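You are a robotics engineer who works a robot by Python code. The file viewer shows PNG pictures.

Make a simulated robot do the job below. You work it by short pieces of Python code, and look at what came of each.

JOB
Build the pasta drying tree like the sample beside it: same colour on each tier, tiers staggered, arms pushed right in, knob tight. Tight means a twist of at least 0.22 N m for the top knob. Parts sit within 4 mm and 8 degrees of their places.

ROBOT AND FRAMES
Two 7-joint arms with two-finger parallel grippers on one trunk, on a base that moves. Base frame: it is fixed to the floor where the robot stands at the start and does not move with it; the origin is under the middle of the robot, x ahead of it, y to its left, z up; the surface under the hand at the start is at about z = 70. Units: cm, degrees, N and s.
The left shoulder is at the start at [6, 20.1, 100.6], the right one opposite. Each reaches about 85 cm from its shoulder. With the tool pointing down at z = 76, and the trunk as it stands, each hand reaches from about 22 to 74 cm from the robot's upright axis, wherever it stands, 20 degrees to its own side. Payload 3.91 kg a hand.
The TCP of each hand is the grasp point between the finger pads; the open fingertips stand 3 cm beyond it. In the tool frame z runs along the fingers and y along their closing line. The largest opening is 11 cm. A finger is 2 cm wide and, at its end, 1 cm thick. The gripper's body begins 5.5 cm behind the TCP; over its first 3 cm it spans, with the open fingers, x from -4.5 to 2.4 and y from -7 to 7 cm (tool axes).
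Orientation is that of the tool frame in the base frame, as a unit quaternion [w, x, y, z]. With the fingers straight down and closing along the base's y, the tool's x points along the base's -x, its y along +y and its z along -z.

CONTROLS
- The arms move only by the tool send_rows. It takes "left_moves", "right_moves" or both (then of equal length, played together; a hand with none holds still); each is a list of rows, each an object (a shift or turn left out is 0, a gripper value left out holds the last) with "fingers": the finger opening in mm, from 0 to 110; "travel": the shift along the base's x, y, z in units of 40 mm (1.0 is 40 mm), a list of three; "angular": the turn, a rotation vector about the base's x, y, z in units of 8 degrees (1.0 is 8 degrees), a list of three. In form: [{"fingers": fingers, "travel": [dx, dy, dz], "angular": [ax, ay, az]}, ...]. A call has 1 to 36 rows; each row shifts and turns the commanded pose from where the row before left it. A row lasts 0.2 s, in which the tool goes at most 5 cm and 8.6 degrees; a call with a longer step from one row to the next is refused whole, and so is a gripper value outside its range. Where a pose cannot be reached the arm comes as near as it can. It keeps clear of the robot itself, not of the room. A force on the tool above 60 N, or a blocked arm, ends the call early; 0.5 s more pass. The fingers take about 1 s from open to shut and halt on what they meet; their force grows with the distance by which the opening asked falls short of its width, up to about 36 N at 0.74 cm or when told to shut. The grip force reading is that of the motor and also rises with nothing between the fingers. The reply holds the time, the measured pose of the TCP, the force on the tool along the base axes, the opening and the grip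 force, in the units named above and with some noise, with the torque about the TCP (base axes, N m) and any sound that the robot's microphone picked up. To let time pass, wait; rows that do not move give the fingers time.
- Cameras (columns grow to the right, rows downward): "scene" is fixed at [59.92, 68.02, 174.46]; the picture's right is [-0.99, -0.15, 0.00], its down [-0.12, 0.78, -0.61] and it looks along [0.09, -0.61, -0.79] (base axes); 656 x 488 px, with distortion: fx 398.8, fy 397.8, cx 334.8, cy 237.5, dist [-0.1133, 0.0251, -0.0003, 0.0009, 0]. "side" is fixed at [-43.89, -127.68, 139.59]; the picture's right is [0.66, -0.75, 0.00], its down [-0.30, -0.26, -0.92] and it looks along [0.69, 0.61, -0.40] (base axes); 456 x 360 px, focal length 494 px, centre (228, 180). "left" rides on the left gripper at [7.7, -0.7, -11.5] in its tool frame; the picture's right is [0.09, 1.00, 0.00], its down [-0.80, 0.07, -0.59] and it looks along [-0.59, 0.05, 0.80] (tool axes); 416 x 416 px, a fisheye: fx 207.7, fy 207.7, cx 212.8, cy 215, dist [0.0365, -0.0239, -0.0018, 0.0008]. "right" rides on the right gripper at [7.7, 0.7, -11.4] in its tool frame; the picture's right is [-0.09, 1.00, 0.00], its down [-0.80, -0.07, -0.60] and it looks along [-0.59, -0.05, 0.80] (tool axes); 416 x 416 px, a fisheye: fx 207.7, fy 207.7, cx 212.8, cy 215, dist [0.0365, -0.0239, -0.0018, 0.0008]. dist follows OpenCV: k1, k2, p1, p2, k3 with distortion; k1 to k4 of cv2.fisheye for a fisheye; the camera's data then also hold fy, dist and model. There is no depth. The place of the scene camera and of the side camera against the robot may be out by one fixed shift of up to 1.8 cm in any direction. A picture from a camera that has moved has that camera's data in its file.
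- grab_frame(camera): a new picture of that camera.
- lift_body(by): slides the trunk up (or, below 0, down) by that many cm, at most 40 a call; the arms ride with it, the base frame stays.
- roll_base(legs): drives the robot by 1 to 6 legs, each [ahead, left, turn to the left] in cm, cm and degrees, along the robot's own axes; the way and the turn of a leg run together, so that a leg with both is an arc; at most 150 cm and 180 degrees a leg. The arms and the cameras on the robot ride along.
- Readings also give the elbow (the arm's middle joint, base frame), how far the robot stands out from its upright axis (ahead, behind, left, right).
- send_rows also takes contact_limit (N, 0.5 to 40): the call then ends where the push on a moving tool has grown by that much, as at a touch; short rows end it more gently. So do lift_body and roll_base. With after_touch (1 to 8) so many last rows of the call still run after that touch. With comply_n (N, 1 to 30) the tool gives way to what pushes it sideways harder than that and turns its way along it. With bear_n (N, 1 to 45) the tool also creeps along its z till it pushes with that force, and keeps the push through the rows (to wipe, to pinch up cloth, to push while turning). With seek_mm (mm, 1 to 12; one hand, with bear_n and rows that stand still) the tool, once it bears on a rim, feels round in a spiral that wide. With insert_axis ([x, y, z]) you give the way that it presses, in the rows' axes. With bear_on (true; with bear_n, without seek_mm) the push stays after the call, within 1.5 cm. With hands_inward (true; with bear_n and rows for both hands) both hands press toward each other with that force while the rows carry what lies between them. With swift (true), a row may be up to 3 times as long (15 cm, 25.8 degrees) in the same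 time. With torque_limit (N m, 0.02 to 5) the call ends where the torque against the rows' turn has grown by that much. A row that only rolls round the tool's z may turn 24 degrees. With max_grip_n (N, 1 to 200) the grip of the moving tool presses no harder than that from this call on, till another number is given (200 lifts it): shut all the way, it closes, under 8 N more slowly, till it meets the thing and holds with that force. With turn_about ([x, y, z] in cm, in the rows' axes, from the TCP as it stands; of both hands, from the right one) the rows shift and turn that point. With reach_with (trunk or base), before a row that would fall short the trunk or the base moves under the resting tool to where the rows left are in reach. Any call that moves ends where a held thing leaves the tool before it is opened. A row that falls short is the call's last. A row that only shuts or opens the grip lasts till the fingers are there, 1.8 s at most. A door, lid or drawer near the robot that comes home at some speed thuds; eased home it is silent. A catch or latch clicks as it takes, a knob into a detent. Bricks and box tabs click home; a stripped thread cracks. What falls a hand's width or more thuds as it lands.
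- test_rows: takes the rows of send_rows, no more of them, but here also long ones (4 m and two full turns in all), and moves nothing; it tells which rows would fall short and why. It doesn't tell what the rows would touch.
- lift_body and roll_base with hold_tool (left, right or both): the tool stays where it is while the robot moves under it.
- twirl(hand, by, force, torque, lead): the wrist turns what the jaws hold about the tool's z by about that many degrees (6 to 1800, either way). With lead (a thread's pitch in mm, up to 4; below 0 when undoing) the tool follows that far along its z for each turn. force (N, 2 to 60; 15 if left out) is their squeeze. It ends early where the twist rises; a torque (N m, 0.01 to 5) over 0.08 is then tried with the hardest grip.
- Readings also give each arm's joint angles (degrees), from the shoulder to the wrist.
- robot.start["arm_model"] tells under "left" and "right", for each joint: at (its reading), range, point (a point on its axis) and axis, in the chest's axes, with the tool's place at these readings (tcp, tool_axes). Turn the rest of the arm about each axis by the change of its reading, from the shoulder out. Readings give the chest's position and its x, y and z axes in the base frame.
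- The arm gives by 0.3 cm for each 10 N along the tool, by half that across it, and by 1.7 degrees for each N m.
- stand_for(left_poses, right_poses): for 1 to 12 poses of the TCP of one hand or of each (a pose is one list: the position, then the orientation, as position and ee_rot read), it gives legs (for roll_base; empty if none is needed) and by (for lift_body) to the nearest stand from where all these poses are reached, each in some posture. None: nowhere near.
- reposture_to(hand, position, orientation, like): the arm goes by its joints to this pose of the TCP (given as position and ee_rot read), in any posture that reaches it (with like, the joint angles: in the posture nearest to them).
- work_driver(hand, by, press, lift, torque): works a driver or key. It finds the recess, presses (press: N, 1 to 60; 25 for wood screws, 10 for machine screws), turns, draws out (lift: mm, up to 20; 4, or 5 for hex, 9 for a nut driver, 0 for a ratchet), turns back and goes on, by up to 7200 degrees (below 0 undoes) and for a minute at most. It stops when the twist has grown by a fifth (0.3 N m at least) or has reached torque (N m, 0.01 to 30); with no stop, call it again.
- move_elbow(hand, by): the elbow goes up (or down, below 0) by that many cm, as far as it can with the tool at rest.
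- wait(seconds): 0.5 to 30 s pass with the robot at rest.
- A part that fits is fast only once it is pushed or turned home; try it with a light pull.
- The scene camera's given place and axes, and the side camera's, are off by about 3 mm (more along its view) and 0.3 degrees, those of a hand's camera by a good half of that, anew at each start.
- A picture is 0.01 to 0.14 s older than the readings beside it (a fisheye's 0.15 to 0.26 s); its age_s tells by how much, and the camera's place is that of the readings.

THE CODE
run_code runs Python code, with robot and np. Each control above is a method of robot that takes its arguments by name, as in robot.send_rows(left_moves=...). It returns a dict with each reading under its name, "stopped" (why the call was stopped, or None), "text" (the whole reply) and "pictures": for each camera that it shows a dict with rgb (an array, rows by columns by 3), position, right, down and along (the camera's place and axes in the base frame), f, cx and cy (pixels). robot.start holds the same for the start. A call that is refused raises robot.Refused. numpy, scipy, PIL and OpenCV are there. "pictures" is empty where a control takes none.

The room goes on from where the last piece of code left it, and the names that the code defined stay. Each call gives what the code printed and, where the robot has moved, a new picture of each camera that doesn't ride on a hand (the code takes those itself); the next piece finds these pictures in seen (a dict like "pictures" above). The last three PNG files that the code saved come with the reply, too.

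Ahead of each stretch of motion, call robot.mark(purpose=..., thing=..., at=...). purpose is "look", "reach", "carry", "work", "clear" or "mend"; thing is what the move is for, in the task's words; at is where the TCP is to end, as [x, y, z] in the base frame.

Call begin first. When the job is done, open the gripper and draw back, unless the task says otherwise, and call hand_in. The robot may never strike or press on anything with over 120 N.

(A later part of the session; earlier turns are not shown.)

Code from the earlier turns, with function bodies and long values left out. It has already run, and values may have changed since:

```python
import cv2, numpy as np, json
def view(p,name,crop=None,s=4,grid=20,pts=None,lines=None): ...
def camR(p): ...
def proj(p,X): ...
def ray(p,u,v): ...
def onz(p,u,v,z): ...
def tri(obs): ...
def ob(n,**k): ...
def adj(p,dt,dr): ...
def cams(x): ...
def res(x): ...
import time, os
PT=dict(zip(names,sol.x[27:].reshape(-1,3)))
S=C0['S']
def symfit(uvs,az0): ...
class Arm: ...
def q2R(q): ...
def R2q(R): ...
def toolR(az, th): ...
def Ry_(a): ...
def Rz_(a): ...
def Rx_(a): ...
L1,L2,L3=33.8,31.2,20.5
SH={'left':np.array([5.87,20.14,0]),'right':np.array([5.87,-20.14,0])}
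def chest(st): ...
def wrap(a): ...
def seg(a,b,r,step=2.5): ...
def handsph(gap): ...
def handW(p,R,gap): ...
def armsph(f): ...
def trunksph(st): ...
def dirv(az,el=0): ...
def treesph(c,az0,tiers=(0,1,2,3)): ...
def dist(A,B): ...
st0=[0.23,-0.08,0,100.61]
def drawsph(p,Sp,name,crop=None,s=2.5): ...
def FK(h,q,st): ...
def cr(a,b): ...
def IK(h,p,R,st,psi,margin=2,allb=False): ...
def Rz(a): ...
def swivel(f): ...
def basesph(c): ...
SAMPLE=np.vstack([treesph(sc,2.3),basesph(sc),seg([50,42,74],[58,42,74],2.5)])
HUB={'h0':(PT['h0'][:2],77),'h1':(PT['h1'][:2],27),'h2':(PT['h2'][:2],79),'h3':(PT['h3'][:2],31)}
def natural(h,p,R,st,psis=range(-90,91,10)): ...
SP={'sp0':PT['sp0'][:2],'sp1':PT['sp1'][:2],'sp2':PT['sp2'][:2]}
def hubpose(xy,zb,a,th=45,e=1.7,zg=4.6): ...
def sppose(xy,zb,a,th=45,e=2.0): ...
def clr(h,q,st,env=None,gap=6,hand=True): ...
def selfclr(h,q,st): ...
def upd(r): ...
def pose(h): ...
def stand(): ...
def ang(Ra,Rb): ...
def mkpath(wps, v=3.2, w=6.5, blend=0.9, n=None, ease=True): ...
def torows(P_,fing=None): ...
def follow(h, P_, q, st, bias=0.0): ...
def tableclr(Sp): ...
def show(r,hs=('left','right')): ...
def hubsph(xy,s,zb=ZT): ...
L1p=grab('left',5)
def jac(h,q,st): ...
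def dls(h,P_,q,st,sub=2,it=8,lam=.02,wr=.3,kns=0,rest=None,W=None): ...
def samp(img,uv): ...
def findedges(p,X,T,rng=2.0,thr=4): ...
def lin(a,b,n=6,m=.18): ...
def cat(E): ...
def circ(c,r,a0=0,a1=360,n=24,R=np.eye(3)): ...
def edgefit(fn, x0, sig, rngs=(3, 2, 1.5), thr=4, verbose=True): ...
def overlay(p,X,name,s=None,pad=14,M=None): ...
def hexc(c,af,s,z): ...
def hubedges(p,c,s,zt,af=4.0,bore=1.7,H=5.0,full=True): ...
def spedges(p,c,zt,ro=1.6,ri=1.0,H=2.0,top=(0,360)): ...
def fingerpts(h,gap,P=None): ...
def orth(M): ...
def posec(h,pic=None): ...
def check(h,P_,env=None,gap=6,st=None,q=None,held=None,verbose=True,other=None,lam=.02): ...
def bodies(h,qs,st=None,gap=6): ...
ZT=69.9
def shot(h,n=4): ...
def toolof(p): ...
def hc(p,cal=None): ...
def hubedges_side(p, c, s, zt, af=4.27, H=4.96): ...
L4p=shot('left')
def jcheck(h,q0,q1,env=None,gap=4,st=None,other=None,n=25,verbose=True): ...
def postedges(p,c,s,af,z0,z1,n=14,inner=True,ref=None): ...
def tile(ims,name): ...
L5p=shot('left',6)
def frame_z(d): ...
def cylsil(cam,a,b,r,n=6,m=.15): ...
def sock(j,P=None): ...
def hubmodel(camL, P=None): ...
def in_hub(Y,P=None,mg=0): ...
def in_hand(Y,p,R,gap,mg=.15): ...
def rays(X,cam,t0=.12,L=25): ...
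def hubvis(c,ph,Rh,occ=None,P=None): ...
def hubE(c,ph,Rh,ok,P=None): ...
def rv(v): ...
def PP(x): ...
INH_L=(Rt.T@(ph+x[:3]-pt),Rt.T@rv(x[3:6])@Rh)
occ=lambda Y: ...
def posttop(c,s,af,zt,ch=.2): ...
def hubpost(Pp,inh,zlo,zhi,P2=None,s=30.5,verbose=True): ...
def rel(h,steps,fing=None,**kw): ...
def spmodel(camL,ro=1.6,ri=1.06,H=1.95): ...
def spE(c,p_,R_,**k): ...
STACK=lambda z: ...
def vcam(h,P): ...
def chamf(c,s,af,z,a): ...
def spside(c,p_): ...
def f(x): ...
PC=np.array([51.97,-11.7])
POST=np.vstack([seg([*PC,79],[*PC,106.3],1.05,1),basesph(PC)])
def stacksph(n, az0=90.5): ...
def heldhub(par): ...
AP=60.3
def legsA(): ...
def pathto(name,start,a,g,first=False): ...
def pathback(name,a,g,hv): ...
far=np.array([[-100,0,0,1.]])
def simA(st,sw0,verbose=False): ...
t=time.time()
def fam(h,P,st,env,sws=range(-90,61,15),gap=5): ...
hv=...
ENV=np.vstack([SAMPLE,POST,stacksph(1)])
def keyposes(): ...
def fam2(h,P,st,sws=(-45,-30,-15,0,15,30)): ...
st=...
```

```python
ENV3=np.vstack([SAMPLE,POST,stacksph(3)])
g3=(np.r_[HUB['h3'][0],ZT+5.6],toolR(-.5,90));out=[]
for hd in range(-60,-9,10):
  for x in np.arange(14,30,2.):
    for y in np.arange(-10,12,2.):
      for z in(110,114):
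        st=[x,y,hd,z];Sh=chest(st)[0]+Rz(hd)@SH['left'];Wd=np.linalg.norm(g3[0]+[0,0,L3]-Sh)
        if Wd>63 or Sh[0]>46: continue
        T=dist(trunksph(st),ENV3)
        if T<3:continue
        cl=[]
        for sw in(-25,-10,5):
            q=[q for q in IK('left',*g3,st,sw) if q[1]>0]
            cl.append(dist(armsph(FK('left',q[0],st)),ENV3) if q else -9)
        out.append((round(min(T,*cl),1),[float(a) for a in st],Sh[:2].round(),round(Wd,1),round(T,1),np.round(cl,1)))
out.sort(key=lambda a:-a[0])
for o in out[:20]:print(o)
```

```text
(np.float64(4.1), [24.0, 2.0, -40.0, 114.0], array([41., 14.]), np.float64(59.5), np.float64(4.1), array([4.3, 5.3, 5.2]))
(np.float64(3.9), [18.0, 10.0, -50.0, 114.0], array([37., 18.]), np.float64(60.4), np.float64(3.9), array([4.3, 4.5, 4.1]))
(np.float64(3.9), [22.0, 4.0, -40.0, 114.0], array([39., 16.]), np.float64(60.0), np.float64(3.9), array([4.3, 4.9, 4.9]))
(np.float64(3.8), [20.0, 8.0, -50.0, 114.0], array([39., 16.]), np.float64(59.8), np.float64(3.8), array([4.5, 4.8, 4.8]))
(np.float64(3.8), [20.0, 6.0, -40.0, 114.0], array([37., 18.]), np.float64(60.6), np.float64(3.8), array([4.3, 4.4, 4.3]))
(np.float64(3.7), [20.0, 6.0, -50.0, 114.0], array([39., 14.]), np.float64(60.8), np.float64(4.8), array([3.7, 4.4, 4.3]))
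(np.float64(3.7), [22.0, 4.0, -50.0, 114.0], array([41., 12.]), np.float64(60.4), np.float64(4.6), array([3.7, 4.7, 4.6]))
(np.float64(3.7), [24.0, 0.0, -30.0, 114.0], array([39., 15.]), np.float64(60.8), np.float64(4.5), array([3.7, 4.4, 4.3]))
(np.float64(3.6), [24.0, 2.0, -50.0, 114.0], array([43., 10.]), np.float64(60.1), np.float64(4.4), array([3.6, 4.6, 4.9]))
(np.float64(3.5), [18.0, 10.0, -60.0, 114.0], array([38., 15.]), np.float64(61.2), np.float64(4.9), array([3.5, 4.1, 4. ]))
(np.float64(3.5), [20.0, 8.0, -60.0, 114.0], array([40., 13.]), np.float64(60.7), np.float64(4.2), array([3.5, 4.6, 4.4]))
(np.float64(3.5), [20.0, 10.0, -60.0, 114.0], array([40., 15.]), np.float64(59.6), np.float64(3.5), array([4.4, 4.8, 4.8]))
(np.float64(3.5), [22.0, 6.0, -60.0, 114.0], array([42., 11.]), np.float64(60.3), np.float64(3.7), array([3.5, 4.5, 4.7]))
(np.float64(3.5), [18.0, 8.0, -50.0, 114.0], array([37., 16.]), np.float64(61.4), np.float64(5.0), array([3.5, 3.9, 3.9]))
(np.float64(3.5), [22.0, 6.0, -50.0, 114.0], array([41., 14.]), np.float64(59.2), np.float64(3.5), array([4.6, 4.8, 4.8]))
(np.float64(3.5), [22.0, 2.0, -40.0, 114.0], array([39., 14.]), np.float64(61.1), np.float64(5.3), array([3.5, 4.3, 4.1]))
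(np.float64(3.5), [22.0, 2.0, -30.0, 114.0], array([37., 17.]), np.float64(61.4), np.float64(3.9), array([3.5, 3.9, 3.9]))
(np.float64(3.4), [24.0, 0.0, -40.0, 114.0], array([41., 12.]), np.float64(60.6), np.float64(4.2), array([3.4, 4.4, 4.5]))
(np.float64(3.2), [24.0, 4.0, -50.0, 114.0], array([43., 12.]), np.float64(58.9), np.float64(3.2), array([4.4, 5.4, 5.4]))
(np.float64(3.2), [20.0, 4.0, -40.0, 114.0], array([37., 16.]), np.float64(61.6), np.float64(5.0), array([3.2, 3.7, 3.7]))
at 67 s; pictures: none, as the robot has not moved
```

```python
def items_(order):
    out=[]
    for name,n,a,ap in order:
        if name[0]=='h': g=hubpose(HUB[name][0],ZT,a);hv=hubpose(PC,108.5,ap);lo=hubpose(PC,79.9+7*n,ap)
        else: g=sppose(SP[name],ZT,a);hv=sppose(PC,108.3,ap);lo=sppose(PC,79.9+7*n-2,ap)
        out.append((name,n,a,ap,g,hv,lo))
    return out
def azof(R): return np.degrees(np.arctan2(-R[0,1],R[1,1]))
def goL(name,start,a,g,first=False):
    R=g[1];pre=(g[0]-3.8*dirv(a)+[0,0,5.5],R);w=[start];a0=azof(start[1])
    if not first:
        p=start[0]
        if a0>-30: w+=[(p-5.5*dirv(a0)+[0,0,3.5],start[1]),(np.array([46,1,max(p[2]+5,102)]),toolR(a0,48)),(np.array([60,4,99.]),toolR(a0*.7+a*.3,45))]
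        else: w+=[(p-5.5*dirv(a0)+[0,0,3.5],start[1]),(np.array([56,0,max(p[2]+4,101)]),toolR(a0+35,45)),(np.array([66,5,96.]),toolR(10,45))]
    else: w+=[(np.array([64,2,104.]),toolR(a0,45))]
    if name in('h2','sp2'): w+=[(np.array([77,12,88.]),toolR(a-12,45))]
    return w+[pre],pre
def backL(name,a,g,hv):
    R=g[1];w=[g,(g[0]+[0,0,4],R)];ap=azof(hv[1])
    if name in('h2','sp2'): w+=[(np.array([77,12,89.]),toolR(a-12,45))]
    if ap>-30: return w+[(np.array([66,3,103.]),toolR(a*.3,45)),(np.array([58,0,113.]),toolR(0,45)),(hv[0]+[1,4,2],hv[1]),hv]
    return w+[(np.array([66,3,103.]),toolR(0,45)),(np.array([57,-4,114.]),toolR(-35,45)),hv]
def simL(st,order,q,start,verbose=False,lam=.02):
    res_=[]
    for i,(name,n,a,ap,g,hv,lo) in enumerate(items_(order)):
        env=np.vstack([SAMPLE,POST,stacksph(n)])
        w,pre=goL(name,start,a,g,i==0);P1=mkpath(w,v=4,w=8)+mkpath([pre,g],n=2)[1:];P_=P1+mkpath(backL(name,a,g,hv),v=4,w=8)[1:]+mkpath([hv,lo],v=4,ease=False)[1:]
        qs,o=check('left',P_,env=env,st=st,q=q,other=far,verbose=False,gap=5,lam=lam)
        hs=min(dist(handW(*P,6),SAMPLE) for P in P_[::2])
        print('   ',name,'arm %.1f@%d hand-sample %.1f self %.1f q6 %.0f@%d lim %.0f err %.1f'%(o[:,0].min(),o[:,0].argmin(),hs,o[:,3].min(),o[:,5].min(),o[:,5].argmin(),o[:,6].min(),o[:,8].max()),'n',len(P1),len(P_),'sw',o[[0,len(P1)-1,-1],7].round(),'qg',qs[len(P1)-1].round(),'qlo',qs[-1].round())
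        q=qs[-1];start=lo
rideL=(np.array([42,20,114.]),toolR(-5,50))
qs,o=check('left',mkpath([pose('left'),rideL]));q0=qs[-1]
O1=[('h1',1,-2,.3),('sp1',2,45,-59.7),('h2',2,51,-59.7),('sp2',3,72,-59.7)]
O2=[('h2',1,51,.3),('sp1',2,45,.3),('h1',2,-2,-59.7),('sp2',3,72,.3)]
for st in([12.3,-20,0,100.6],[12.3,-20,0,106]):
  for O in(O1,O2):
    print(st,O);simL(st,O,q0,(rideL[0]+np.array([st[0]-.3,st[1],st[3]-100.6]),rideL[1]))
```

```text
left n 8 arm/hand/table/self/other/q6/lim [22.6 12.3 39.2 12.4 14.3 44.8 31.5] at [0 6 0 0 0 0 0] sw [34. 36.] err 0.0 q [-44. -11. -18. 110. -40.  53.  29.]
[12.3, -20, 0, 100.6] [('h1', 1, -2, 0.3), ('sp1', 2, 45, -59.7), ('h2', 2, 51, -59.7), ('sp2', 3, 72, -59.7)]
    h1 arm 6.8@19 hand-sample 7.0 self 9.4 q6 0@21 lim 13 err 0.3 n 16 40 sw [36.  9.  5.] qg [  6.  60. -13.  80. -28.  -9.  12.] qlo [ -62.   24.  -29.  139. -108.   30.  133.]
    sp1 arm 3.7@17 hand-sample 8.0 self 3.0 q6 0@26 lim 0 err 2.2 n 20 43 sw [ 5. -9. 36.] qg [ -15.   64.  -32.  102. -121.   27.  165.] qlo [-129.  -16. -124.  131. -164.  -17.  109.]
    h2 arm 6.7@24 hand-sample 6.2 self 13.5 q6 0@13 lim 0 err 2.2 n 23 47 sw [36. -4. 22.] qg [  5.  74. -25.  48. -54.  29.  83.] qlo [-10.   4.  -4. 127.  36.  30. -85.]
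    sp2 arm 3.5@29 hand-sample 5.2 self 14.1 q6 12@10 lim 25 err 0.0 n 27 54 sw [22.  1. 24.] qg [ 15.  75. -19.  45. -61.  41.  96.] qlo [ -4.   1.   4. 124.  30.  34. -77.]
[12.3, -20, 0, 100.6] [('h2', 1, 51, 0.3), ('sp1', 2, 45, 0.3), ('h1', 2, -2, -59.7), ('sp2', 3, 72, 0.3)]
    h2 arm 3.2@16 hand-sample 6.4 self 9.4 q6 7@8 lim 13 err 0.3 n 18 44 sw [ 36. -24.  -1.] qg [ -1.  79. -45.  48. -23.  24.  69.] qlo [ -73.   27.  -42.  139. -110.   24.  137.]
    sp1 arm -3.0@19 hand-sample 8.8 self 3.0 q6 1@25 lim 7 err 0.0 n 20 42 sw [ -1. -53.  10.] qg [-37.  89. -67. 102. -35. -12. 108.] qlo [-59.  17. -22. 138. -95.  33. 118.]
    h1 arm 4.2@19 hand-sample 7.1 self 3.2 q6 5@10 lim 0 err 0.2 n 20 42 sw [ 10. -20.  33.] qg [-11.  69. -43.  80. -58. -23.  64.] qlo [-123.  -10. -111.  127. -164.  -26.  114.]
    sp2 arm -6.2@33 hand-sample 5.2 self 11.0 q6 4@12 lim 0 err 0.2 n 27 51 sw [  33. -114. -117.] qg [   5.  110. -130.   46.  -90.  -51.  172.] qlo [ -84.  111. -137.  131.  -86.  -93.  136.]
[12.3, -20, 0, 106] [('h1', 1, -2, 0.3), ('sp1', 2, 45, -59.7), ('h2', 2, 51, -59.7), ('sp2', 3, 72, -59.7)]
    h1 arm 6.7@20 hand-sample 7.7 self 5.4 q6 1@7 lim 9 err 0.3 n 17 41 sw [36. -4.  1.] qg [  1.  70. -25.  76. -40. -17.  33.] qlo [ -57.   37.  -27.  141. -133.   33.  163.]
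    sp1 arm 3.4@17 hand-sample 8.0 self 2.4 q6 1@28 lim 0 err 5.4 n 20 43 sw [ 1. -7. 39.] qg [ -10.   72.  -28.   97. -125.   31.  170.] qlo [-129.  -26. -133.  134. -164.   -6.  100.]
    h2 arm -4.2@22 hand-sample 6.2 self 12.2 q6 2@8 lim 0 err 17.6 n 23 47 sw [ 39.  84. 109.] qg [-129.  -84. -114.   52. -142.   64.   84.] qlo [-121.  -80.  -75.  131.  -88.   69.   12.]
    sp2 arm -4.5@27 hand-sample 5.2 self 13.4 q6 69@26 lim 0 err 14.0 n 27 54 sw [109.  79. 114.] qg [-129.  -84. -118.   45. -139.   69.   95.] qlo [-123.  -81.  -69.  129.  -86.   76.   13.]
[12.3, -20, 0, 106] [('h2', 1, 51, 0.3), ('sp1', 2, 45, 0.3), ('h1', 2, -2, -59.7), ('sp2', 3, 72, 0.3)]
    h2 arm 2.5@17 hand-sample 6.5 self 5.4 q6 0@7 lim 4 err 0.3 n 19 45 sw [ 36. -31.  -3.] qg [  1.  87. -50.  43. -16.  22.  69.] qlo [ -62.   39.  -33.  141. -136.   30.  168.]
    sp1 arm 3.4@17 hand-sample 8.8 self 2.4 q6 1@27 lim 1 err 0.2 n 20 42 sw [-3. -9. -6.] qg [ -11.   72.  -29.   97. -126.   30.  171.] qlo [ -72.   35.  -42.  141. -130.   24.  161.]
    h1 arm -4.0@20 hand-sample 7.1 self 2.5 q6 8@6 lim 0 err 4.0 n 20 42 sw [-6. 81. 98.] qg [-129.  -84. -121.   77. -133.   36.   54.] qlo [-119.  -71.  -80.  131.  -84.   59.   11.]
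    sp2 arm -4.5@27 hand-sample 5.2 self 7.0 q6 58@47 lim 0 err 14.4 n 27 51 sw [98. 79. 65.] qg [-129.  -84. -118.   45. -139.   69.   95.] qlo [-129.  -42.  -94.  142.  -96.   85.  111.]
at 67 s; pictures: none, as the robot has not moved
```

```python
def goL(name,start,a,g,first=False):
    R=g[1];pre=(g[0]-3.8*dirv(a)+[0,0,5.5],R);w=[start];a0=azof(start[1])
    if not first:
        p=start[0];w+=[(p-5.5*dirv(a0)+[0,0,4],toolR(a0,48)),(np.array([52,1,max(p[2]+6,99)]),toolR(a0+20,68)),(np.array([63,5,96.]),toolR(5,78))]
    else: w+=[(np.array([62,3,104.]),toolR(a0+10,72))]
    if name in('h2','sp2'): w+=[(np.array([76,11,88.]),toolR(a-12,60))]
    elif name=='sp1': w+=[(np.array([66,8,86.]),toolR(a-12,62))]
    else: w+=[(np.array([75,5,89.]),toolR(a*.8,60))]
    return w+[pre],pre
def backL(name,a,g,hv):
    R=g[1];w=[g,(g[0]+[0,0,4],R)];ap=azof(hv[1])
    if name in('h2','sp2'): w+=[(np.array([76,11,88.]),toolR(a-12,57))]
    elif name=='sp1': w+=[(np.array([66,8,86.]),toolR(a-12,60))]
    return w+[(np.array([64,4,101.]),toolR(5,68)),(np.array([56,-4,113.]),toolR(-38,52)),hv]
O3=[('h1',1,58,-59.7),('sp1',2,60,-59.7),('h2',2,51,-59.7),('sp2',3,72,-59.7)]
rideL=(np.array([42,18,114.]),toolR(-5,62))
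qs,o=check('left',mkpath([pose('left'),rideL]));q0=qs[-1]
for st in([12.3,-20,0,100.6],[12.3,-16,0,100.6],[9.3,-16,-10,100.6],[9.3,-12,-10,100.6]):
    c,Rc=chest(st);s0=(c+Rc@(rideL[0]-chest(st0)[0]),Rc@rideL[1])
    print(st,s0[0]);simL(st,O3,q0,s0)
```

```text
left n 9 arm/hand/table/self/other/q6/lim [22.6 12.3 39.2 12.4 14.3 44.8 31.5] at [0 8 0 0 0 0 0] sw [34. 31.] err 0.0 q [-47.  -3. -21. 101. -30.  65.  25.]
[12.3, -20, 0, 100.6] [ 54.07  -1.92 113.99]
    h1 arm -4.8@17 hand-sample 7.8 self 13.4 q6 25@21 lim 20 err 0.2 n 17 42 sw [ 31. -37.  15.] qg [-25.  86. -56.  60. -13.  33.  86.] qlo [ -19.   15.  -20.  132.   67.   26. -122.]
    sp1 arm -4.5@24 hand-sample 7.1 self 13.3 q6 8@24 lim 20 err 0.0 n 25 50 sw [ 15. -49.  13.] qg [-37.  88. -64.  94.  12.   8.  71.] qlo [ -38.   13.  -39.  130.   61.   31. -113.]
    h2 arm -2.2@22 hand-sample 5.6 self 13.8 q6 22@22 lim 22 err 0.0 n 25 50 sw [ 13. -47.  15.] qg [ -6.  86. -66.  48.  19.  24.  45.] qlo [-63.   8. -60. 127.  47.  34. -95.]
    sp2 arm -2.3@23 hand-sample 5.1 self 14.6 q6 32@26 lim 25 err 0.0 n 29 57 sw [ 15. -58.  19.] qg [  1.  90. -76.  45.  22.  33.  61.] qlo [-84.   4. -78. 124.  36.  36. -83.]
[12.3, -16, 0, 100.6] [ 54.07   2.08 113.99]
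    h1 arm -3.4@14 hand-sample 8.3 self 13.4 q6 18@40 lim 21 err 0.2 n 16 41 sw [ 31. -34.  19.] qg [-27.  86. -53.  58. -17.  37.  90.] qlo [ -15.   18.   -6.  131.   72.   18. -121.]
    sp1 arm -3.2@22 hand-sample 7.1 self 12.9 q6 12@24 lim 20 err 0.0 n 25 50 sw [ 19. -49.  14.] qg [-41.  90. -63.  94.   6.  12.  80.] qlo [ -34.   14.  -26.  130.   64.   24. -110.]
    h2 arm -0.4@22 hand-sample 5.6 self 13.0 q6 23@22 lim 21 err 0.0 n 25 50 sw [ 14. -45.  15.] qg [-11.  86. -65.  51.  13.  24.  52.] qlo [-55.  10. -43. 127.  47.  28. -89.]
    sp2 arm -0.5@24 hand-sample 5.1 self 14.0 q6 28@0 lim 25 err 0.0 n 29 57 sw [ 15. -55.  17.] qg [ -5.  90. -73.  50.  17.  33.  66.] qlo [-66.   6. -52. 124.  38.  31. -78.]
[9.3, -16, -10, 100.6] [ 53.57  -5.45 113.99]
    h1 arm -4.4@16 hand-sample 8.3 self 13.1 q6 25@22 lim 20 err 0.2 n 18 43 sw [ 31. -40.  12.] qg [-19.  85. -59.  60.  -8.  34.  85.] qlo [ -29.   15.  -35.  132.   77.   26. -126.]
    sp1 arm -3.8@22 hand-sample 7.1 self 12.7 q6 11@24 lim 19 err 0.0 n 25 50 sw [ 12. -51.   7.] qg [-31.  87. -67.  95.  16.  11.  71.] qlo [ -55.   15.  -61.  131.   71.   32. -117.]
    h2 arm -1.8@22 hand-sample 5.6 self 12.8 q6 22@49 lim 21 err 0.0 n 25 50 sw [  7. -48.  40.] qg [ -1.  83. -68.  52.  20.  23.  47.] qlo [-105.  -15.  -93.  127.  -10.   22.  -39.]
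    sp2 arm -1.9@24 hand-sample 5.1 self 13.8 q6 22@0 lim 24 err 0.0 n 29 57 sw [ 40. -59.  49.] qg [  6.  88. -77.  50.  24.  32.  61.] qlo [-98. -21. -80. 125. -25.  29. -23.]
[9.3, -12, -10, 100.6] [ 53.57  -1.45 113.99]
    h1 arm -3.4@15 hand-sample 8.3 self 13.4 q6 17@42 lim 20 err 0.2 n 18 43 sw [ 31. -37.  16.] qg [-21.  85. -56.  58. -12.  39.  90.] qlo [ -19.   17.  -15.  132.   82.   17. -126.]
    sp1 arm -2.7@22 hand-sample 7.1 self 12.3 q6 15@24 lim 19 err 0.0 n 25 50 sw [ 16. -50.  12.] qg [-36.  89. -65.  94.   9.  15.  81.] qlo [ -40.   14.  -36.  130.   70.   21. -111.]
    h2 arm 0.0@22 hand-sample 5.6 self 12.4 q6 21@0 lim 21 err 0.0 n 25 50 sw [ 12. -48.  13.] qg [ -6.  84. -67.  54.  15.  24.  53.] qlo [-64.  10. -58. 127.  50.  26. -88.]
    sp2 arm -0.0@24 hand-sample 5.1 self 13.5 q6 22@56 lim 6 err 0.0 n 29 57 sw [ 13. -57.  32.] qg [  0.  88. -75.  54.  20.  32.  66.] qlo [-123.   -8. -105.  124.   -0.   22.  -39.]
at 67 s; pictures: none, as the robot has not moved
```

```python
def goL(name,start,a,g,first=False,tm=62):
    R=g[1];pre=(g[0]-3.8*dirv(a)+[0,0,5.5],R);w=[start];a0=azof(start[1])
    if not first:
        p=start[0];w+=[(p-5.5*dirv(a0)+[0,0,4],toolR(a0,49)),(np.array([47,1,max(p[2]+5,99)]),toolR(a0,tm)),(np.array([61,5,97.]),toolR(a0*.6+a*.4,tm+4))]
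    else: w+=[(np.array([63,4,103.]),toolR(a0*.6+a*.4,tm+4))]
    if name in('h2','sp2'): w+=[(np.array([76,11,88.]),toolR(a-10,52))]
    elif name=='sp1': w+=[(np.array([65,7,86.]),toolR(a-8,56))]
    else: w+=[(np.array([75,5,89.]),toolR(a*.85,52))]
    return w+[pre],pre
def backL(name,a,g,hv,tm=62):
    R=g[1];w=[g,(g[0]+[0,0,4],R)];ap=azof(hv[1])
    if name in('h2','sp2'): w+=[(np.array([76,11,89.]),toolR(a-10,50))]
    elif name=='sp1': w+=[(np.array([65,7,87.]),toolR(a-8,54))]
    return w+[(np.array([64,4,102.]),toolR(ap*.55+a*.45,tm-6)),(np.array([55,-2,113.5]),toolR(ap*.85+a*.15,48)),hv]
def simL(st,order,q,start,tm=62,lam=.02,verbose=True):
    sc_=[]
    for i,(name,n,a,ap,g,hv,lo) in enumerate(items_(order)):
        env=np.vstack([SAMPLE,POST,stacksph(n)])
        w,pre=goL(name,start,a,g,i==0,tm);P1=mkpath(w,v=4.5,w=9)+mkpath([pre,g],n=2)[1:];P_=P1+mkpath(backL(name,a,g,hv,tm),v=4.5,w=9)[1:]+mkpath([hv,lo],v=5,ease=False)[1:]
        qs,o=check('left',P_,env=env,st=st,q=q,other=far,verbose=False,gap=5,lam=lam)
        sc_.append(min(o[:,0].min(),o[:,3].min()+1,o[:,5].min()/4,o[:,6].min()/3))
        if verbose:print('   ',name,'arm %.1f@%d self %.1f q6 %.0f@%d lim %.0f err %.1f'%(o[:,0].min(),o[:,0].argmin(),o[:,3].min(),o[:,5].min(),o[:,5].argmin(),o[:,6].min(),o[:,8].max()),'n',len(P1),len(P_),'sw',o[[0,len(P1)-1,-1],7].round(),'qg',qs[len(P1)-1].round(),'qlo',qs[-1].round())
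        if not verbose and sc_[-1]<1.5: return sc_
        q=qs[-1];start=lo
    return sc_
rng=np.random.default_rng(0);RES=[];t=time.time()
def trial(v,verbose=False):
    x,y,hd,sw,tm,a1,p1,a2,p2=v;st=[x,y,hd,100.6];s0=(np.array([53,1,114.]),toolR(0,60))
    q=[q for q in IK('left',*s0,st,sw) if q[5]>0 and abs(q[0])<115]
    if not q:return [-9]
    return simL(st,[('h2',1,51,.3),('sp1',2,a1,p1),('h1',2,58,.3),('sp2',3,a2,p2)],min(q,key=lambda q:abs(q[2])),s0,tm,verbose=verbose)
lo_=np.array([4,-24,-25,20,50,20,-35,60,-25]);hi_=np.array([15,-8,10,70,75,65,20,85,20])
while time.time()-t<50:
    v=lo_+(hi_-lo_)*rng.random(9);s=trial(v);RES.append((min(s)+(0 if len(s)==4 else -3),v,s))
RES.sort(key=lambda a:-a[0]);print(len(RES))
for a in RES[:8]:print(round(a[0],1),a[1].round(),np.round(a[2],1))
trial(RES[0][1],True)
```

```text
337
3.2 [ 11. -11.   1.  26.  63.  41. -11.  69.   6.] [4.2 4.9 3.6 3.2]
3.1 [ 12. -12. -11.  26.  70.  36.   3.  85.   7.] [3.4 3.4 3.1 3.3]
2.8 [ 11. -13.  -4.  26.  67.  20. -25.  71.  -8.] [3.5 4.3 2.8 3.3]
2.5 [  7.  -9. -24.  29.  56.  53.  -6.  72. -15.] [3.7 2.7 4.3 2.5]
2.2 [ 15. -21.   6.  24.  67.  32.  11.  83.  -1.] [3.9 3.4 2.2 4.9]
2.1 [ 10. -11. -17.  24.  64.  29. -31.  79.  12.] [2.4 3.7 3.3 2.1]
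2.1 [  9. -13. -12.  22.  74.  44.   6.  73.  12.] [2.8 4.4 6.5 2.1]
1.9 [ 12. -14.  -4.  24.  56.  46. -13.  85.  17.] [2.4 4.1 4.4 1.9]
    h2 arm 4.2@18 self 10.5 q6 41@16 lim 27 err 0.0 n 17 39 sw [26.  8. 17.] qg [  0.  78. -12.  44. -67.  41.  91.] qlo [-43.  35.   7. 125. -94.  47. 124.]
    sp1 arm 4.9@15 self 10.5 q6 29@20 lim 20 err 0.0 n 18 37 sw [17. -5. 16.] qg [ -24.   68.  -26.   97. -105.   31.  152.] qlo [-43.  27.   3. 127. -96.  36. 113.]
    h1 arm 3.6@16 self 10.0 q6 36@0 lim 22 err 0.0 n 19 38 sw [16. -4. 12.] qg [-20.  85. -23.  45. -51.  54. 104.] qlo [-56.  24.  -4. 120. -74.  45. 103.]
    sp2 arm 3.2@21 self 12.8 q6 39@21 lim 30 err 0.0 n 22 43 sw [ 12. -14.   7.] qg [ -1.  79. -34.  49. -44.  39.  97.] qlo [-66.  24. -14. 116. -65.  49.  99.]
at 67 s; pictures: none, as the robot has not moved
```

```python
best=RES[0];t=time.time();sg=np.array([1.5,1.5,5,3,4,8,8,5,8.])
while time.time()-t<55:
    v=best[1]+sg*rng.normal(size=9)*rng.choice([.4,1]);v[0]=min(v[0],15);s=trial(v);m=min(s)+.05*np.mean(s)+(0 if len(s)==4 else -3)
    if m>best[0]:best=(m,v,s)
print(best[0],best[1].round(1),np.round(best[2],1));trial(best[1],True)
```

```text
3.6750014335592986 [ 11.  -10.5   1.   26.   60.3  38.2 -23.7  73.    6. ] [3.9 5.4 3.5 3.6]
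    h2 arm 3.9@18 self 10.3 q6 41@16 lim 27 err 0.0 n 17 39 sw [26.  9. 18.] qg [  1.  77. -11.  46. -69.  41.  93.] qlo [-43.  35.   8. 125. -94.  48. 124.]
    sp1 arm 5.4@16 self 10.3 q6 26@36 lim 18 err 0.0 n 18 37 sw [18. -1. 18.] qg [ -21.   66.  -22.  100. -112.   34.  154.] qlo [ -36.   23.    5.  131. -106.   26.  108.]
    h1 arm 3.5@17 self 8.6 q6 25@1 lim 19 err 0.0 n 20 39 sw [18. -5. 10.] qg [-20.  84. -24.  47. -50.  53. 105.] qlo [-59.  24.  -7. 121. -73.  44. 103.]
    sp2 arm 3.6@24 self 12.2 q6 43@21 lim 29 err 0.0 n 22 43 sw [ 10. -15.   6.] qg [ -1.  80. -35.  47. -42.  43.  98.] qlo [-68.  24. -16. 116. -63.  48.  99.]
at 67 s; pictures: none, as the robot has not moved
```

```python
ENV=np.vstack([SAMPLE,POST,stacksph(1)])
p,R=pose('right');rideR=(np.array([41,-23,110.]),toolR(70,45))
PR=mkpath([(p,R),(p-4.5*dirv(64)+[0,0,4],R),(np.array([46,-21,100.]),toolR(67,46)),rideR],n=13)
rideL=(np.array([42.3,12,114.]),toolR(0,60));PL=mkpath([pose('left'),rideL],n=13)
qR,o=check('right',PR,gap=5.4);print(o[:,1]);qL,o=check('left',PL,other=bodies('right',qR))
for t_ in np.linspace(0,1,5):
    st=[.3+11*t_,-11*t_,0,100.6];print([round(float(dist(b,ENV)),1) for b in(bodies('left',[qL[-1]],st)[0],bodies('right',[qR[-1]],st)[0],trunksph(st))])
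robot.mark(purpose='clear',thing='first spacer',at=list(rideR[0]))
r=upd(robot.send_rows(right_moves=[{'fingers':54}]))
r=upd(robot.send_rows(right_moves=torows(PR),left_moves=torows(PL,70)));show(r)
robot.mark(purpose='reach',thing='second hub',at=[53.3,1,114])
r=upd(robot.roll_base(legs=[[11,-11,0]]));show(r);print(r['robot x, y, heading'],stand())
```

```text
right n 13 arm/hand/table/self/other/q6/lim [ 9.3  0.9 15.6 21.  14.3 24.1 42.9] at [ 0  0  0  4  0  0 13] sw [-43. -25.] err 0.0 q [ 69.   1.  56. 100.  26.  72. -92.]
[ 0.86  1.    1.78  2.68  3.71  4.75  5.76  6.74  7.62  8.43  9.25 10.12 10.85 11.23]
left n 13 arm/hand/table/self/other/q6/lim [22.6 13.5 39.2 12.4 14.3 44.8 31.5] at [ 0 13  0  0  0  0  0] sw [34. 24.] err 0.0 q [-50.   3. -16. 101. -35.  65.  41.]
[13.6, 11.1, 22.2]
[14.7, 12.5, 19.2]
[14.3, 14.3, 16.4]
[11.4, 15.7, 13.8]
[9.2, 17.8, 11.2]
stopped: None | t 71.0
left [ 42.31  11.92 113.96] az 0.2 th 59.9 ytilt -0.2 F [0.3, 0.1, -0.6] T [-0.04, -0.01, 0.01] gap 6.95 0.0 q [-49.1, 2.5, -14.3, 101.0, -35.1, 64.7, 41.7] sw 24
right [ 40.91 -22.89 109.95] az 69.8 th 44.9 ytilt -0.2 F [-0.1, 0.0, -0.5] T [0.04, -0.02, 0.01] gap 5.37 0.0 q [68.2, -0.1, 54.6, 100.5, 26.9, 72.1, -93.0] sw -24
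{"left joints allow a turn about the tool's z of": [210.0, -130.0], "right joints allow a turn about the tool's z of": [260.0, -80.0]}
stopped: None | t 72.8
left [ 53.25   0.94 114.  ] az 0.2 th 59.9 ytilt -0.2 F [-0.3, -0.6, -0.3] T [0.0, -0.02, 0.0] gap 6.95 0.0 q [-49.1, 2.5, -14.3, 101.0, -35.2, 64.7, 41.7] sw 24
right [ 52.   -33.92 109.97] az 69.9 th 44.9 ytilt -0.1 F [0.3, -0.4, 0.2] T [0.02, 0.0, 0.0] gap 5.37 0.0 q [68.1, 0.0, 54.7, 100.5, 26.8, 72.0, -92.9] sw -24
[11.0, -10.98, 0.1] [11.09, -11.09, np.float64(-0.005729577932209639), 100.5]
at 73 s; pictures: scene, side
```

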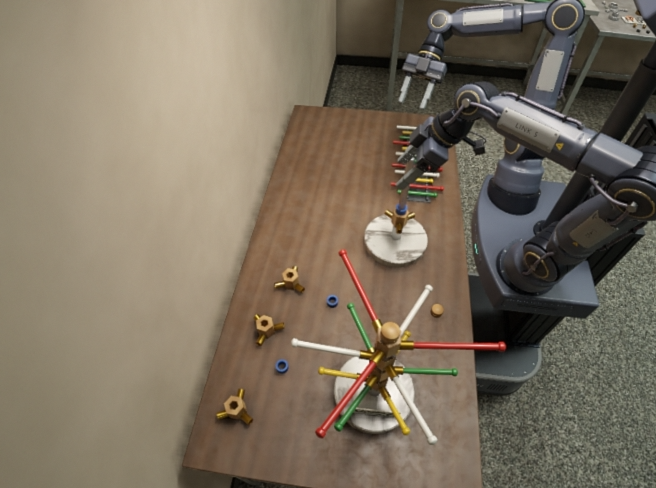

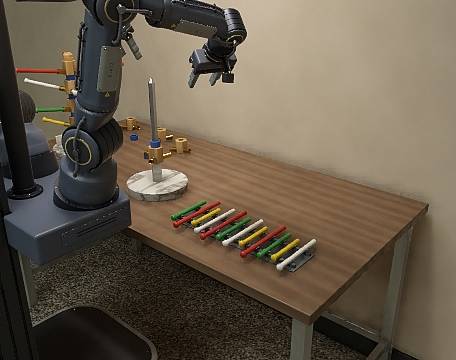

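```python
def spsph(xy): return np.array([[*xy,ZT+.9,1.85]])
LOOSE={'h1':hubsph(*HUB['h1']),'h2':hubsph(*HUB['h2']),'h3':hubsph(*HUB['h3']),'sp1':spsph(SP['sp1']),'sp2':spsph(SP['sp2']),'knob':np.array([[*PT['knob'][:2],ZT+1,2.]])}
def loose(ex=()): return np.vstack([v for k,v in LOOSE.items() if k not in ex])
a=HUB['h2'][1]-30;g=hubpose(HUB['h2'][0],ZT,a)
w,pre=goL('h2',pose('left'),a,g,True,60);P1=mkpath(w)
P2=mkpath([pre,(g[0]-.6*dirv(a)+[0,0,2],g[1]),g],v=2)
ok=True
for lam in(.01,.05):
    qs,o=check('left',P1+P2[1:],gap=7,lam=lam);ok&=o[:,0].min()>3
print('loose',[round(float(dist(handW(*P,7),loose(['h2']))),1) for P in(P1+P2)[-12:]],robot.test_rows(left_moves=torows(P1+P2[1:]))['text'])
if ok:
    robot.mark(purpose='reach',thing='second hub',at=list(pre[0]))
    r=upd(robot.send_rows(left_moves=torows(P1,68)));show(r,['left']);print(qs[len(P1)-1].round())
    La=shot('left');view(La,'a.png',(60,40,380,250),3.5,20)
```

```text
left n 24 arm/hand/table/self/other/q6/lim [ 7.1  6.3  3.1 20.8 14.3 31.  38. ] at [22  9 24  0  0 15 24] sw [ 24. -17.] err 0.0 q [ -7.  80. -38.  48. -37.  32.  83.]
left n 24 arm/hand/table/self/other/q6/lim [ 7.1  6.3  3.1 20.8 14.3 31.  38. ] at [22  9 24  0  0 15 24] sw [ 24. -17.] err 0.0 q [ -7.  80. -38.  48. -37.  32.  83.]
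loose [8.5, 8.2, 8.9, 9.3, 9.3, 9.3, 8.9, 8.0, 6.7, 5.4, 4.3, 3.8] every row is in reach
stopped: None | t 76.9
left [82.06 20.79 81.09] az 51.0 th 45.3 ytilt 0.1 F [0.7, 0.4, 0.4] T [-0.01, 0.0, 0.02] gap 6.74 0.2 q [-16.1, 71.4, -39.7, 60.9, -37.6, 31.7, 85.0] sw -17
{"left joints allow a turn about the tool's z of": [270.0, -140.0]}
[-16.  72. -40.  60. -38.  32.  85.]
at 77 s; pictures: scene, side, a.png
```

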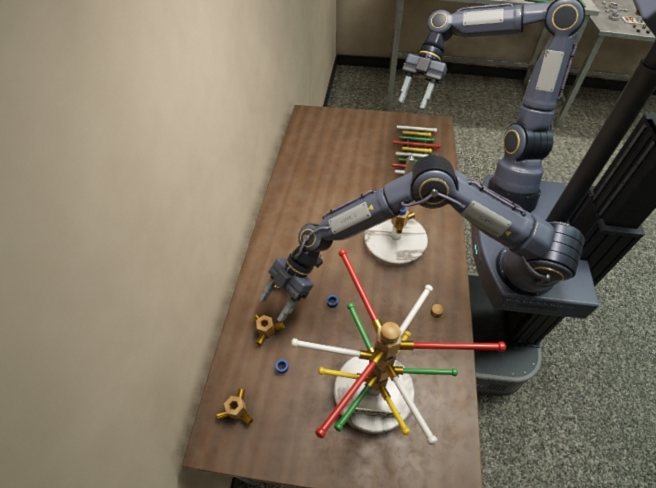

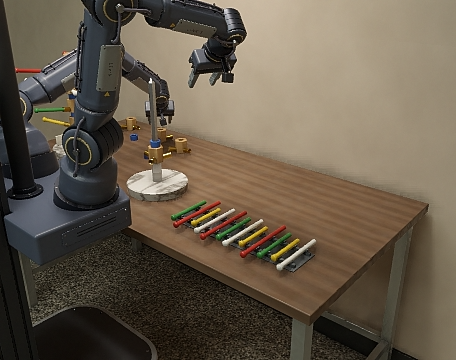

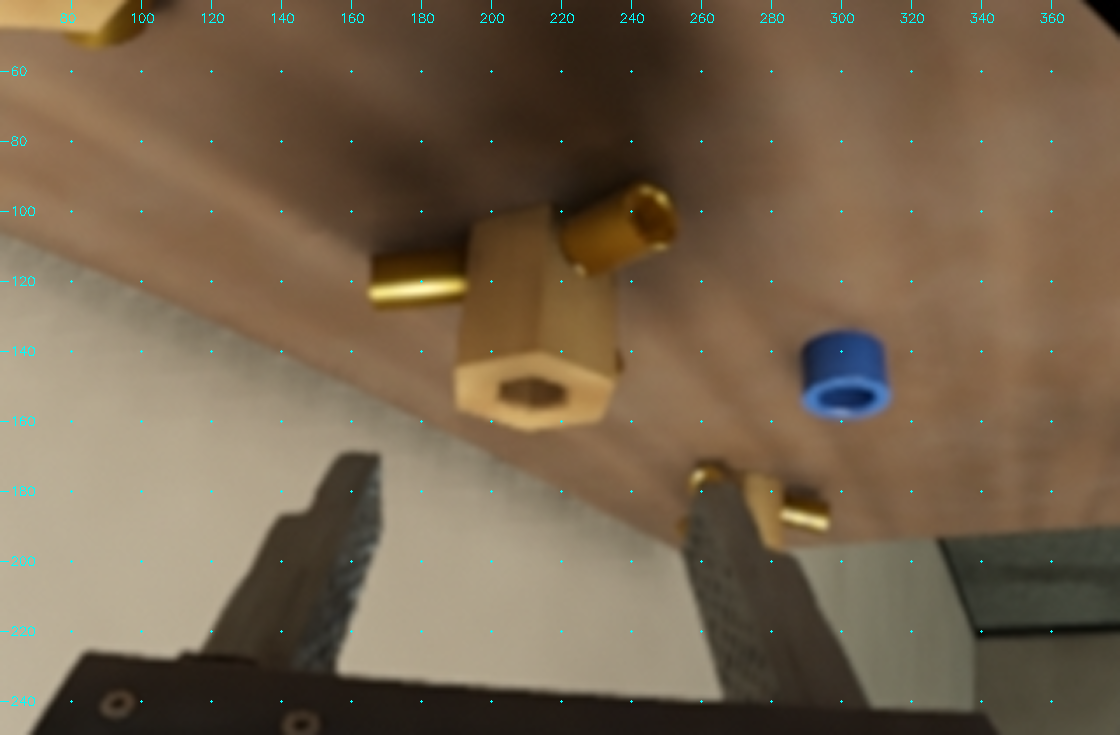

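```python
def fithub(Pp,xy,s,zb=ZT,occ2=None,name=None):
    pt,Rt=Pp['tcp'],toolof(Pp);c=hc(Pp);ph=np.r_[xy,zb]
    occ=lambda Y:in_hand(Y,pt,Rt,Pp['gap'],.25)|(occ2(Y) if occ2 else False)
    ok=hubvis(c,ph,Rz(s),occ);f=lambda x:[hubE(c,ph+x[:3],Rz(s+x[3]),ok)]
    x,M=edgefit(f,[0,0,0,0],[.5,.5,.12,3],rngs=(4,3,2,1.5),thr=3)
    if name: overlay(c,f(x)[0][1],name)
    return ph+x[:3],s+x[3]
ph,s=fithub(La,*HUB['h2'],name='a.png');print(ph,s)
c=hc(La);x,M=edgefit(lambda x:[spE(c,x[:3],np.eye(3),ri=1.04)],[*SP['sp2'],ZT],[.5,.5,.1],rngs=(3,2,1.5));SP['sp2']=x[:2]
a=s-30;g=hubpose(ph[:2],ZT,a)
P2=mkpath([pose('left'),(g[0]-.6*dirv(a)+[0,0,2],g[1]),g],v=2);qs,o=check('left',P2,gap=7)
if np.linalg.norm(ph[:2]-HUB['h2'][0])<.7 and o[:,0].min()>3:
    robot.mark(purpose='reach',thing='second hub',at=list(g[0]))
    r=upd(robot.send_rows(left_moves=torows(P2,62),contact_limit=8));show(r,['left']);print(g[0])
    if not r['stopped']:
        r=upd(robot.send_rows(left_moves=[{'fingers':0}]));show(r,['left'])
        Lb=shot('left');view(Lb,'b.png',(130,100,300,250),6,10)
```

```text
fit [0.218, -0.152, -0.214, -0.725] sd [0.019, 0.024, 0.02, 0.173] n 125 / 136 mad px 0.37
[85.39 24.55 69.69] 80.62064480956137
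fit [78.628, 34.456, 69.677] sd [0.028, 0.14, 0.081] n 59 / 60 mad px 0.24
left n 6 arm/hand/table/self/other/q6/lim [ 7.1  9.8  3.1 31.7 14.3 31.5 38. ] at [4 0 6 0 0 6 6] sw [-17. -17.] err 0.0 q [ -7.  80. -38.  48. -37.  32.  83.]
stopped: None | t 79.9
left [84.61 23.58 75.67] az 51.0 th 45.0 ytilt -0.1 F [-0.3, 0.4, -0.5] T [0.0, 0.0, -0.01] gap 6.23 0.1 q [-7.8, 79.8, -38.1, 48.2, -36.4, 31.8, 83.0] sw -18
{"left joints allow a turn about the tool's z of": [260.0, -130.0]}
[84.62 23.62 75.7 ]
stopped: None | t 81.2
left [84.56 23.6  75.7 ] az 50.9 th 44.9 ytilt -0.1 F [0.0, 0.1, 0.8] T [0.01, 0.02, 0.02] gap 4.12 35.6 q [-8.0, 79.7, -38.4, 48.8, -36.6, 31.1, 83.2] sw -18
{'left_mean force': [0.12, -0.26, -0.05], 'right_mean force': [-0.22, 0.15, -0.05], "left joints allow a turn about the tool's z of": [260.0, -130.0]}
at 81 s; pictures: scene, side, a.png, b.png
```

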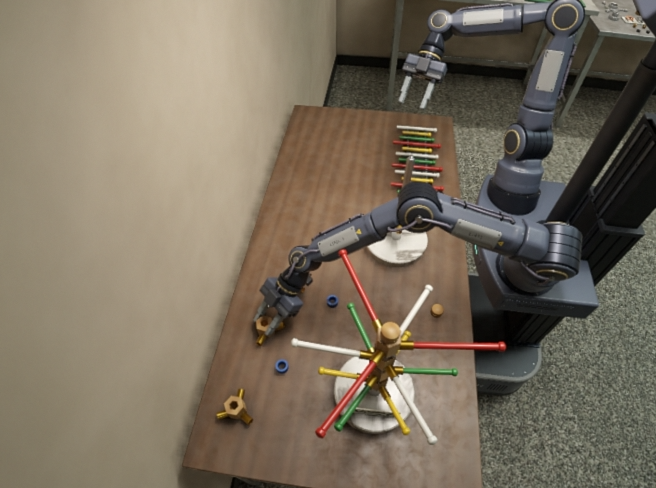

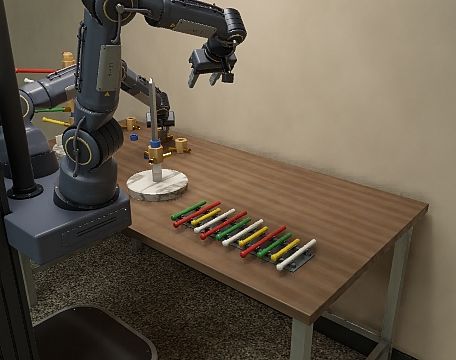

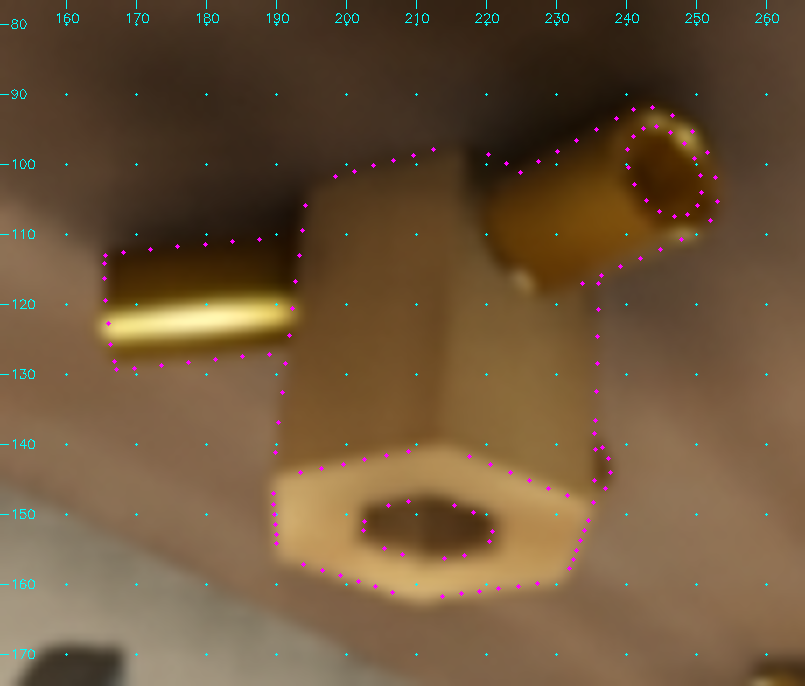

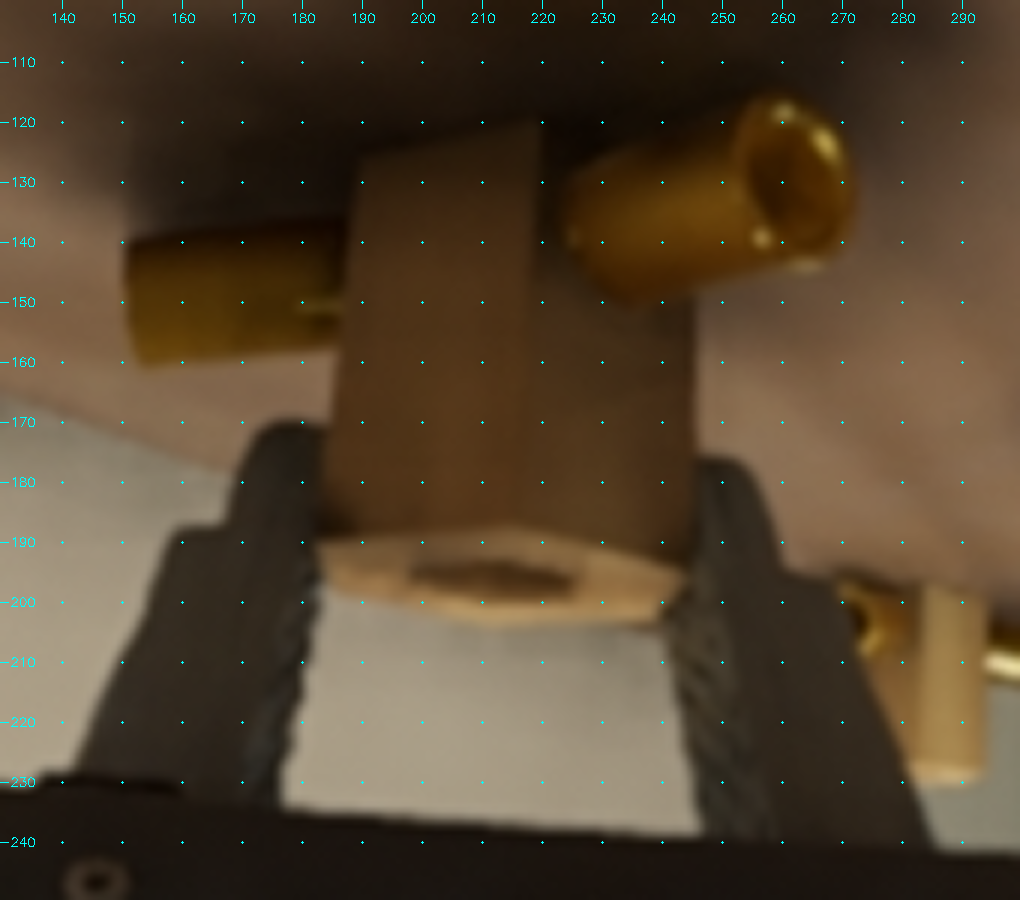

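```python
pt,Rt=Lb['tcp'],toolof(Lb);phb,sb=fithub(Lb,ph[:2],azof(Rt)+30,ZT-.15);INH=(Rt.T@(phb-pt),Rt.T@Rz(sb));print(INH[0],INH_L[0])
def heldof(inh):
    Hs=hubsph([0,0],0,0);return np.c_[Hs[:,:3]@inh[1].T+inh[0],Hs[:,3]]
def overpost(inh,z,ap): R=toolR(ap,45);return np.r_[PC,z]-R@inh[0],R
PC=np.array([51.88,-11.7])
hv=overpost(INH,108.3,.3);lo=overpost(INH,86.9,.3)
for tm in(55,62,70):
  for lam in(.02,.05):
    P3=mkpath(backL('h2',51,pose('left'),hv,tm));qs,o=check('left',P3,gap=4.2,held=heldof(INH),lam=lam)
    qs2,o=check('left',mkpath([hv,lo],v=2),q=qs[-1],gap=4.2,lam=lam)
print([round(float(dist(np.vstack([handW(*P,4.2),np.c_[heldof(INH)[:,:3]@P[1].T+P[0],heldof(INH)[:,3]]]),loose(['h2']))),1) for P in P3[:10]])
```

```text
fit [-0.004, -0.03, -0.039, -0.504] sd [0.015, 0.014, 0.009, 0.268] n 105 / 118 mad px 0.34
[ 3.37 -0.05  5.1 ] [ 3.14 -0.04  5.21]
left n 24 arm/hand/table/self/other/q6/lim [ 6.5  0.6 -0.6 20.9 13.3 30.  38.3] at [ 3 24  0 20 24  6  0] sw [-18.   9.] err 0.0 q [-80.  13. -28. 104. -49.  59.  71.]
left n 13 arm/hand/table/self/other/q6/lim [ 9.4  0.9 20.3 10.4 11.5 22.5 24.9] at [13  4 13 13  8 13 13] sw [  9. -10.] err 0.0 q [-81.  39. -39. 127. -82.  23. 123.]
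left n 24 arm/hand/table/self/other/q6/lim [ 6.5  0.6 -0.6 20.9 13.3 30.  38.3] at [ 3 24  0 20 24  6  0] sw [-18.   9.] err 0.0 q [-80.  13. -27. 104. -49.  59.  71.]
left n 13 arm/hand/table/self/other/q6/lim [ 9.4  0.9 20.3 10.4 11.5 22.6 24.9] at [13  4 13 13  8 13 13] sw [  9. -10.] err 0.0 q [-81.  39. -38. 127. -82.  23. 123.]
left n 24 arm/hand/table/self/other/q6/lim [ 6.5  0.6 -0.6 20.9 13.3 30.  38.3] at [ 3 24  0 20 24  6  0] sw [-18.  11.] err 0.0 q [-74.  12. -20. 104. -51.  60.  72.]
left n 13 arm/hand/table/self/other/q6/lim [ 9.4  0.9 20.3 10.4 11.5 28.3 24.9] at [13  4 13 13  8 13 13] sw [11. -4.] err 0.0 q [-74.  36. -30. 127. -86.  28. 125.]
left n 24 arm/hand/table/self/other/q6/lim [ 6.5  0.6 -0.6 20.9 13.3 30.  38.3] at [ 3 24  0 20 24  6  0] sw [-18.  11.] err 0.0 q [-74.  12. -20. 104. -51.  60.  72.]
left n 13 arm/hand/table/self/other/q6/lim [ 9.4  0.9 20.3 10.4 11.5 28.3 24.9] at [13  4 13 13  8 13 13] sw [11. -4.] err 0.0 q [-74.  36. -30. 127. -86.  28. 125.]
left n 24 arm/hand/table/self/other/q6/lim [ 6.5  0.6 -0.6 21.  13.3 30.  38.3] at [ 3 24  0 20 24  6  0] sw [-18.  12.] err 0.0 q [-69.  12. -14. 104. -52.  61.  73.]
left n 13 arm/hand/table/self/other/q6/lim [ 9.4  0.9 20.3 10.4 11.5 32.4 24.9] at [13  4 13 13  8 13 13] sw [12.  1.] err 0.0 q [-68.  34. -22. 127. -88.  32. 125.]
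left n 24 arm/hand/table/self/other/q6/lim [ 6.5  0.6 -0.6 21.  13.3 30.  38.3] at [ 3 24  0 20 24  6  0] sw [-18.  12.] err 0.0 q [-69.  12. -14. 104. -52.  61.  73.]
left n 13 arm/hand/table/self/other/q6/lim [ 9.4  0.9 20.3 10.4 11.5 32.5 24.9] at [13  4 13 13  8 13 13] sw [12.  1.] err 0.0 q [-68.  34. -22. 127. -88.  32. 125.]
[3.8, 4.6, 6.3, 8.3, 7.8, 7.0, 6.6, 7.2, 8.7, 10.9]
at 81 s; pictures: none, as the robot has not moved
```

```python
robot.mark(purpose='carry',thing='second hub',at=list(hv[0]))
r=upd(robot.send_rows(left_moves=torows(P3)));show(r,['left'])
del LOOSE['h2']
def align_hub(inh,zlo,name='a.png',useR=True):
    Pp=shot('left',6);Pr=shot('right',6);pt,Rt=Pp['tcp'],toolof(Pp);ph=pt+Rt@inh[0];Rh=Rt@inh[1];c=hc(Pp);cR=hc(Pr);a=azof(Rt)
    occ=lambda Y:in_hand(Y,pt,Rt,4.2)|in_hand(Y,Pr['tcp'],toolof(Pr),Pr['gap'],.25)
    ok=hubvis(c,ph,Rh,occ);okR=hubvis(cR,ph,Rh,occ);out=[]
    for two in([False,True] if useR else [False]):
        def f(x):
            F=[hubE(c,ph+x[:3],rv(x[3:6])@Rh,ok),(c,*postedges(c,x[6:8],30.3,x[8],zlo,104.6,inner=False))]
            if two:
                cr_=adj(cR,x[9:12],[0,0,0]);F+=[hubE(cr_,ph+x[:3],rv(x[3:6])@Rh,okR),(cr_,*postedges(cr_,x[6:8],30.3,1.8,zlo,104.6))]
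            return F
        x,M=edgefit(f,[0,0,0,0,0,0,*PC,1.79,0,0,0],[.3,.3,.3,1,1,1,.4,.4,.03 if two else .002,.2,.2,.2],rngs=(3,2,1.5,1.2),thr=2.5,verbose=False)
        p_=ph+x[:3];R_=rv(x[3:6])@Rh;d=x[6:8]-p_[:2]
        print('two' if two else 'one','hub bottom',p_,'post',x[6:8],'post-hub',d,'axis',np.degrees(R_[:2,2]),'yaw %.1f'%np.degrees(np.arctan2(R_[1,0],R_[0,0])),'af %.3f'%x[8]);out.append((p_,R_,d))
    F=f(x);ims=[overlay(c,np.vstack([F[0][1],F[1][1]]),None,s=5)]
    if useR:ims.append(overlay(F[2][0],np.vstack([F[2][1],F[3][1]]),None,s=9))
    tile(ims,name);return out
out=align_hub(INH,96)
```

```text
stopped: None | t 86.5
left [ 50.69 -11.68 114.31] az 0.4 th 45.0 ytilt -0.0 F [-0.3, 0.2, -0.7] T [0.02, 0.0, -0.02] gap 4.12 35.7 q [-67.2, 11.9, -12.0, 104.1, -52.2, 61.2, 72.9] sw 13
{"left joints allow a turn about the tool's z of": [250.0, -100.0]}
one hub bottom [ 51.89 -11.71 108.34] post [ 51.8  -11.79] post-hub [-0.09 -0.08] axis [-0.75 -0.41] yaw 29.7 af 1.790
two hub bottom [ 51.89 -11.71 108.34] post [ 51.88 -11.78] post-hub [-0.01 -0.07] axis [-0.7 -0.4] yaw 29.8 af 1.800
at 86 s; pictures: scene, side, a.png
```

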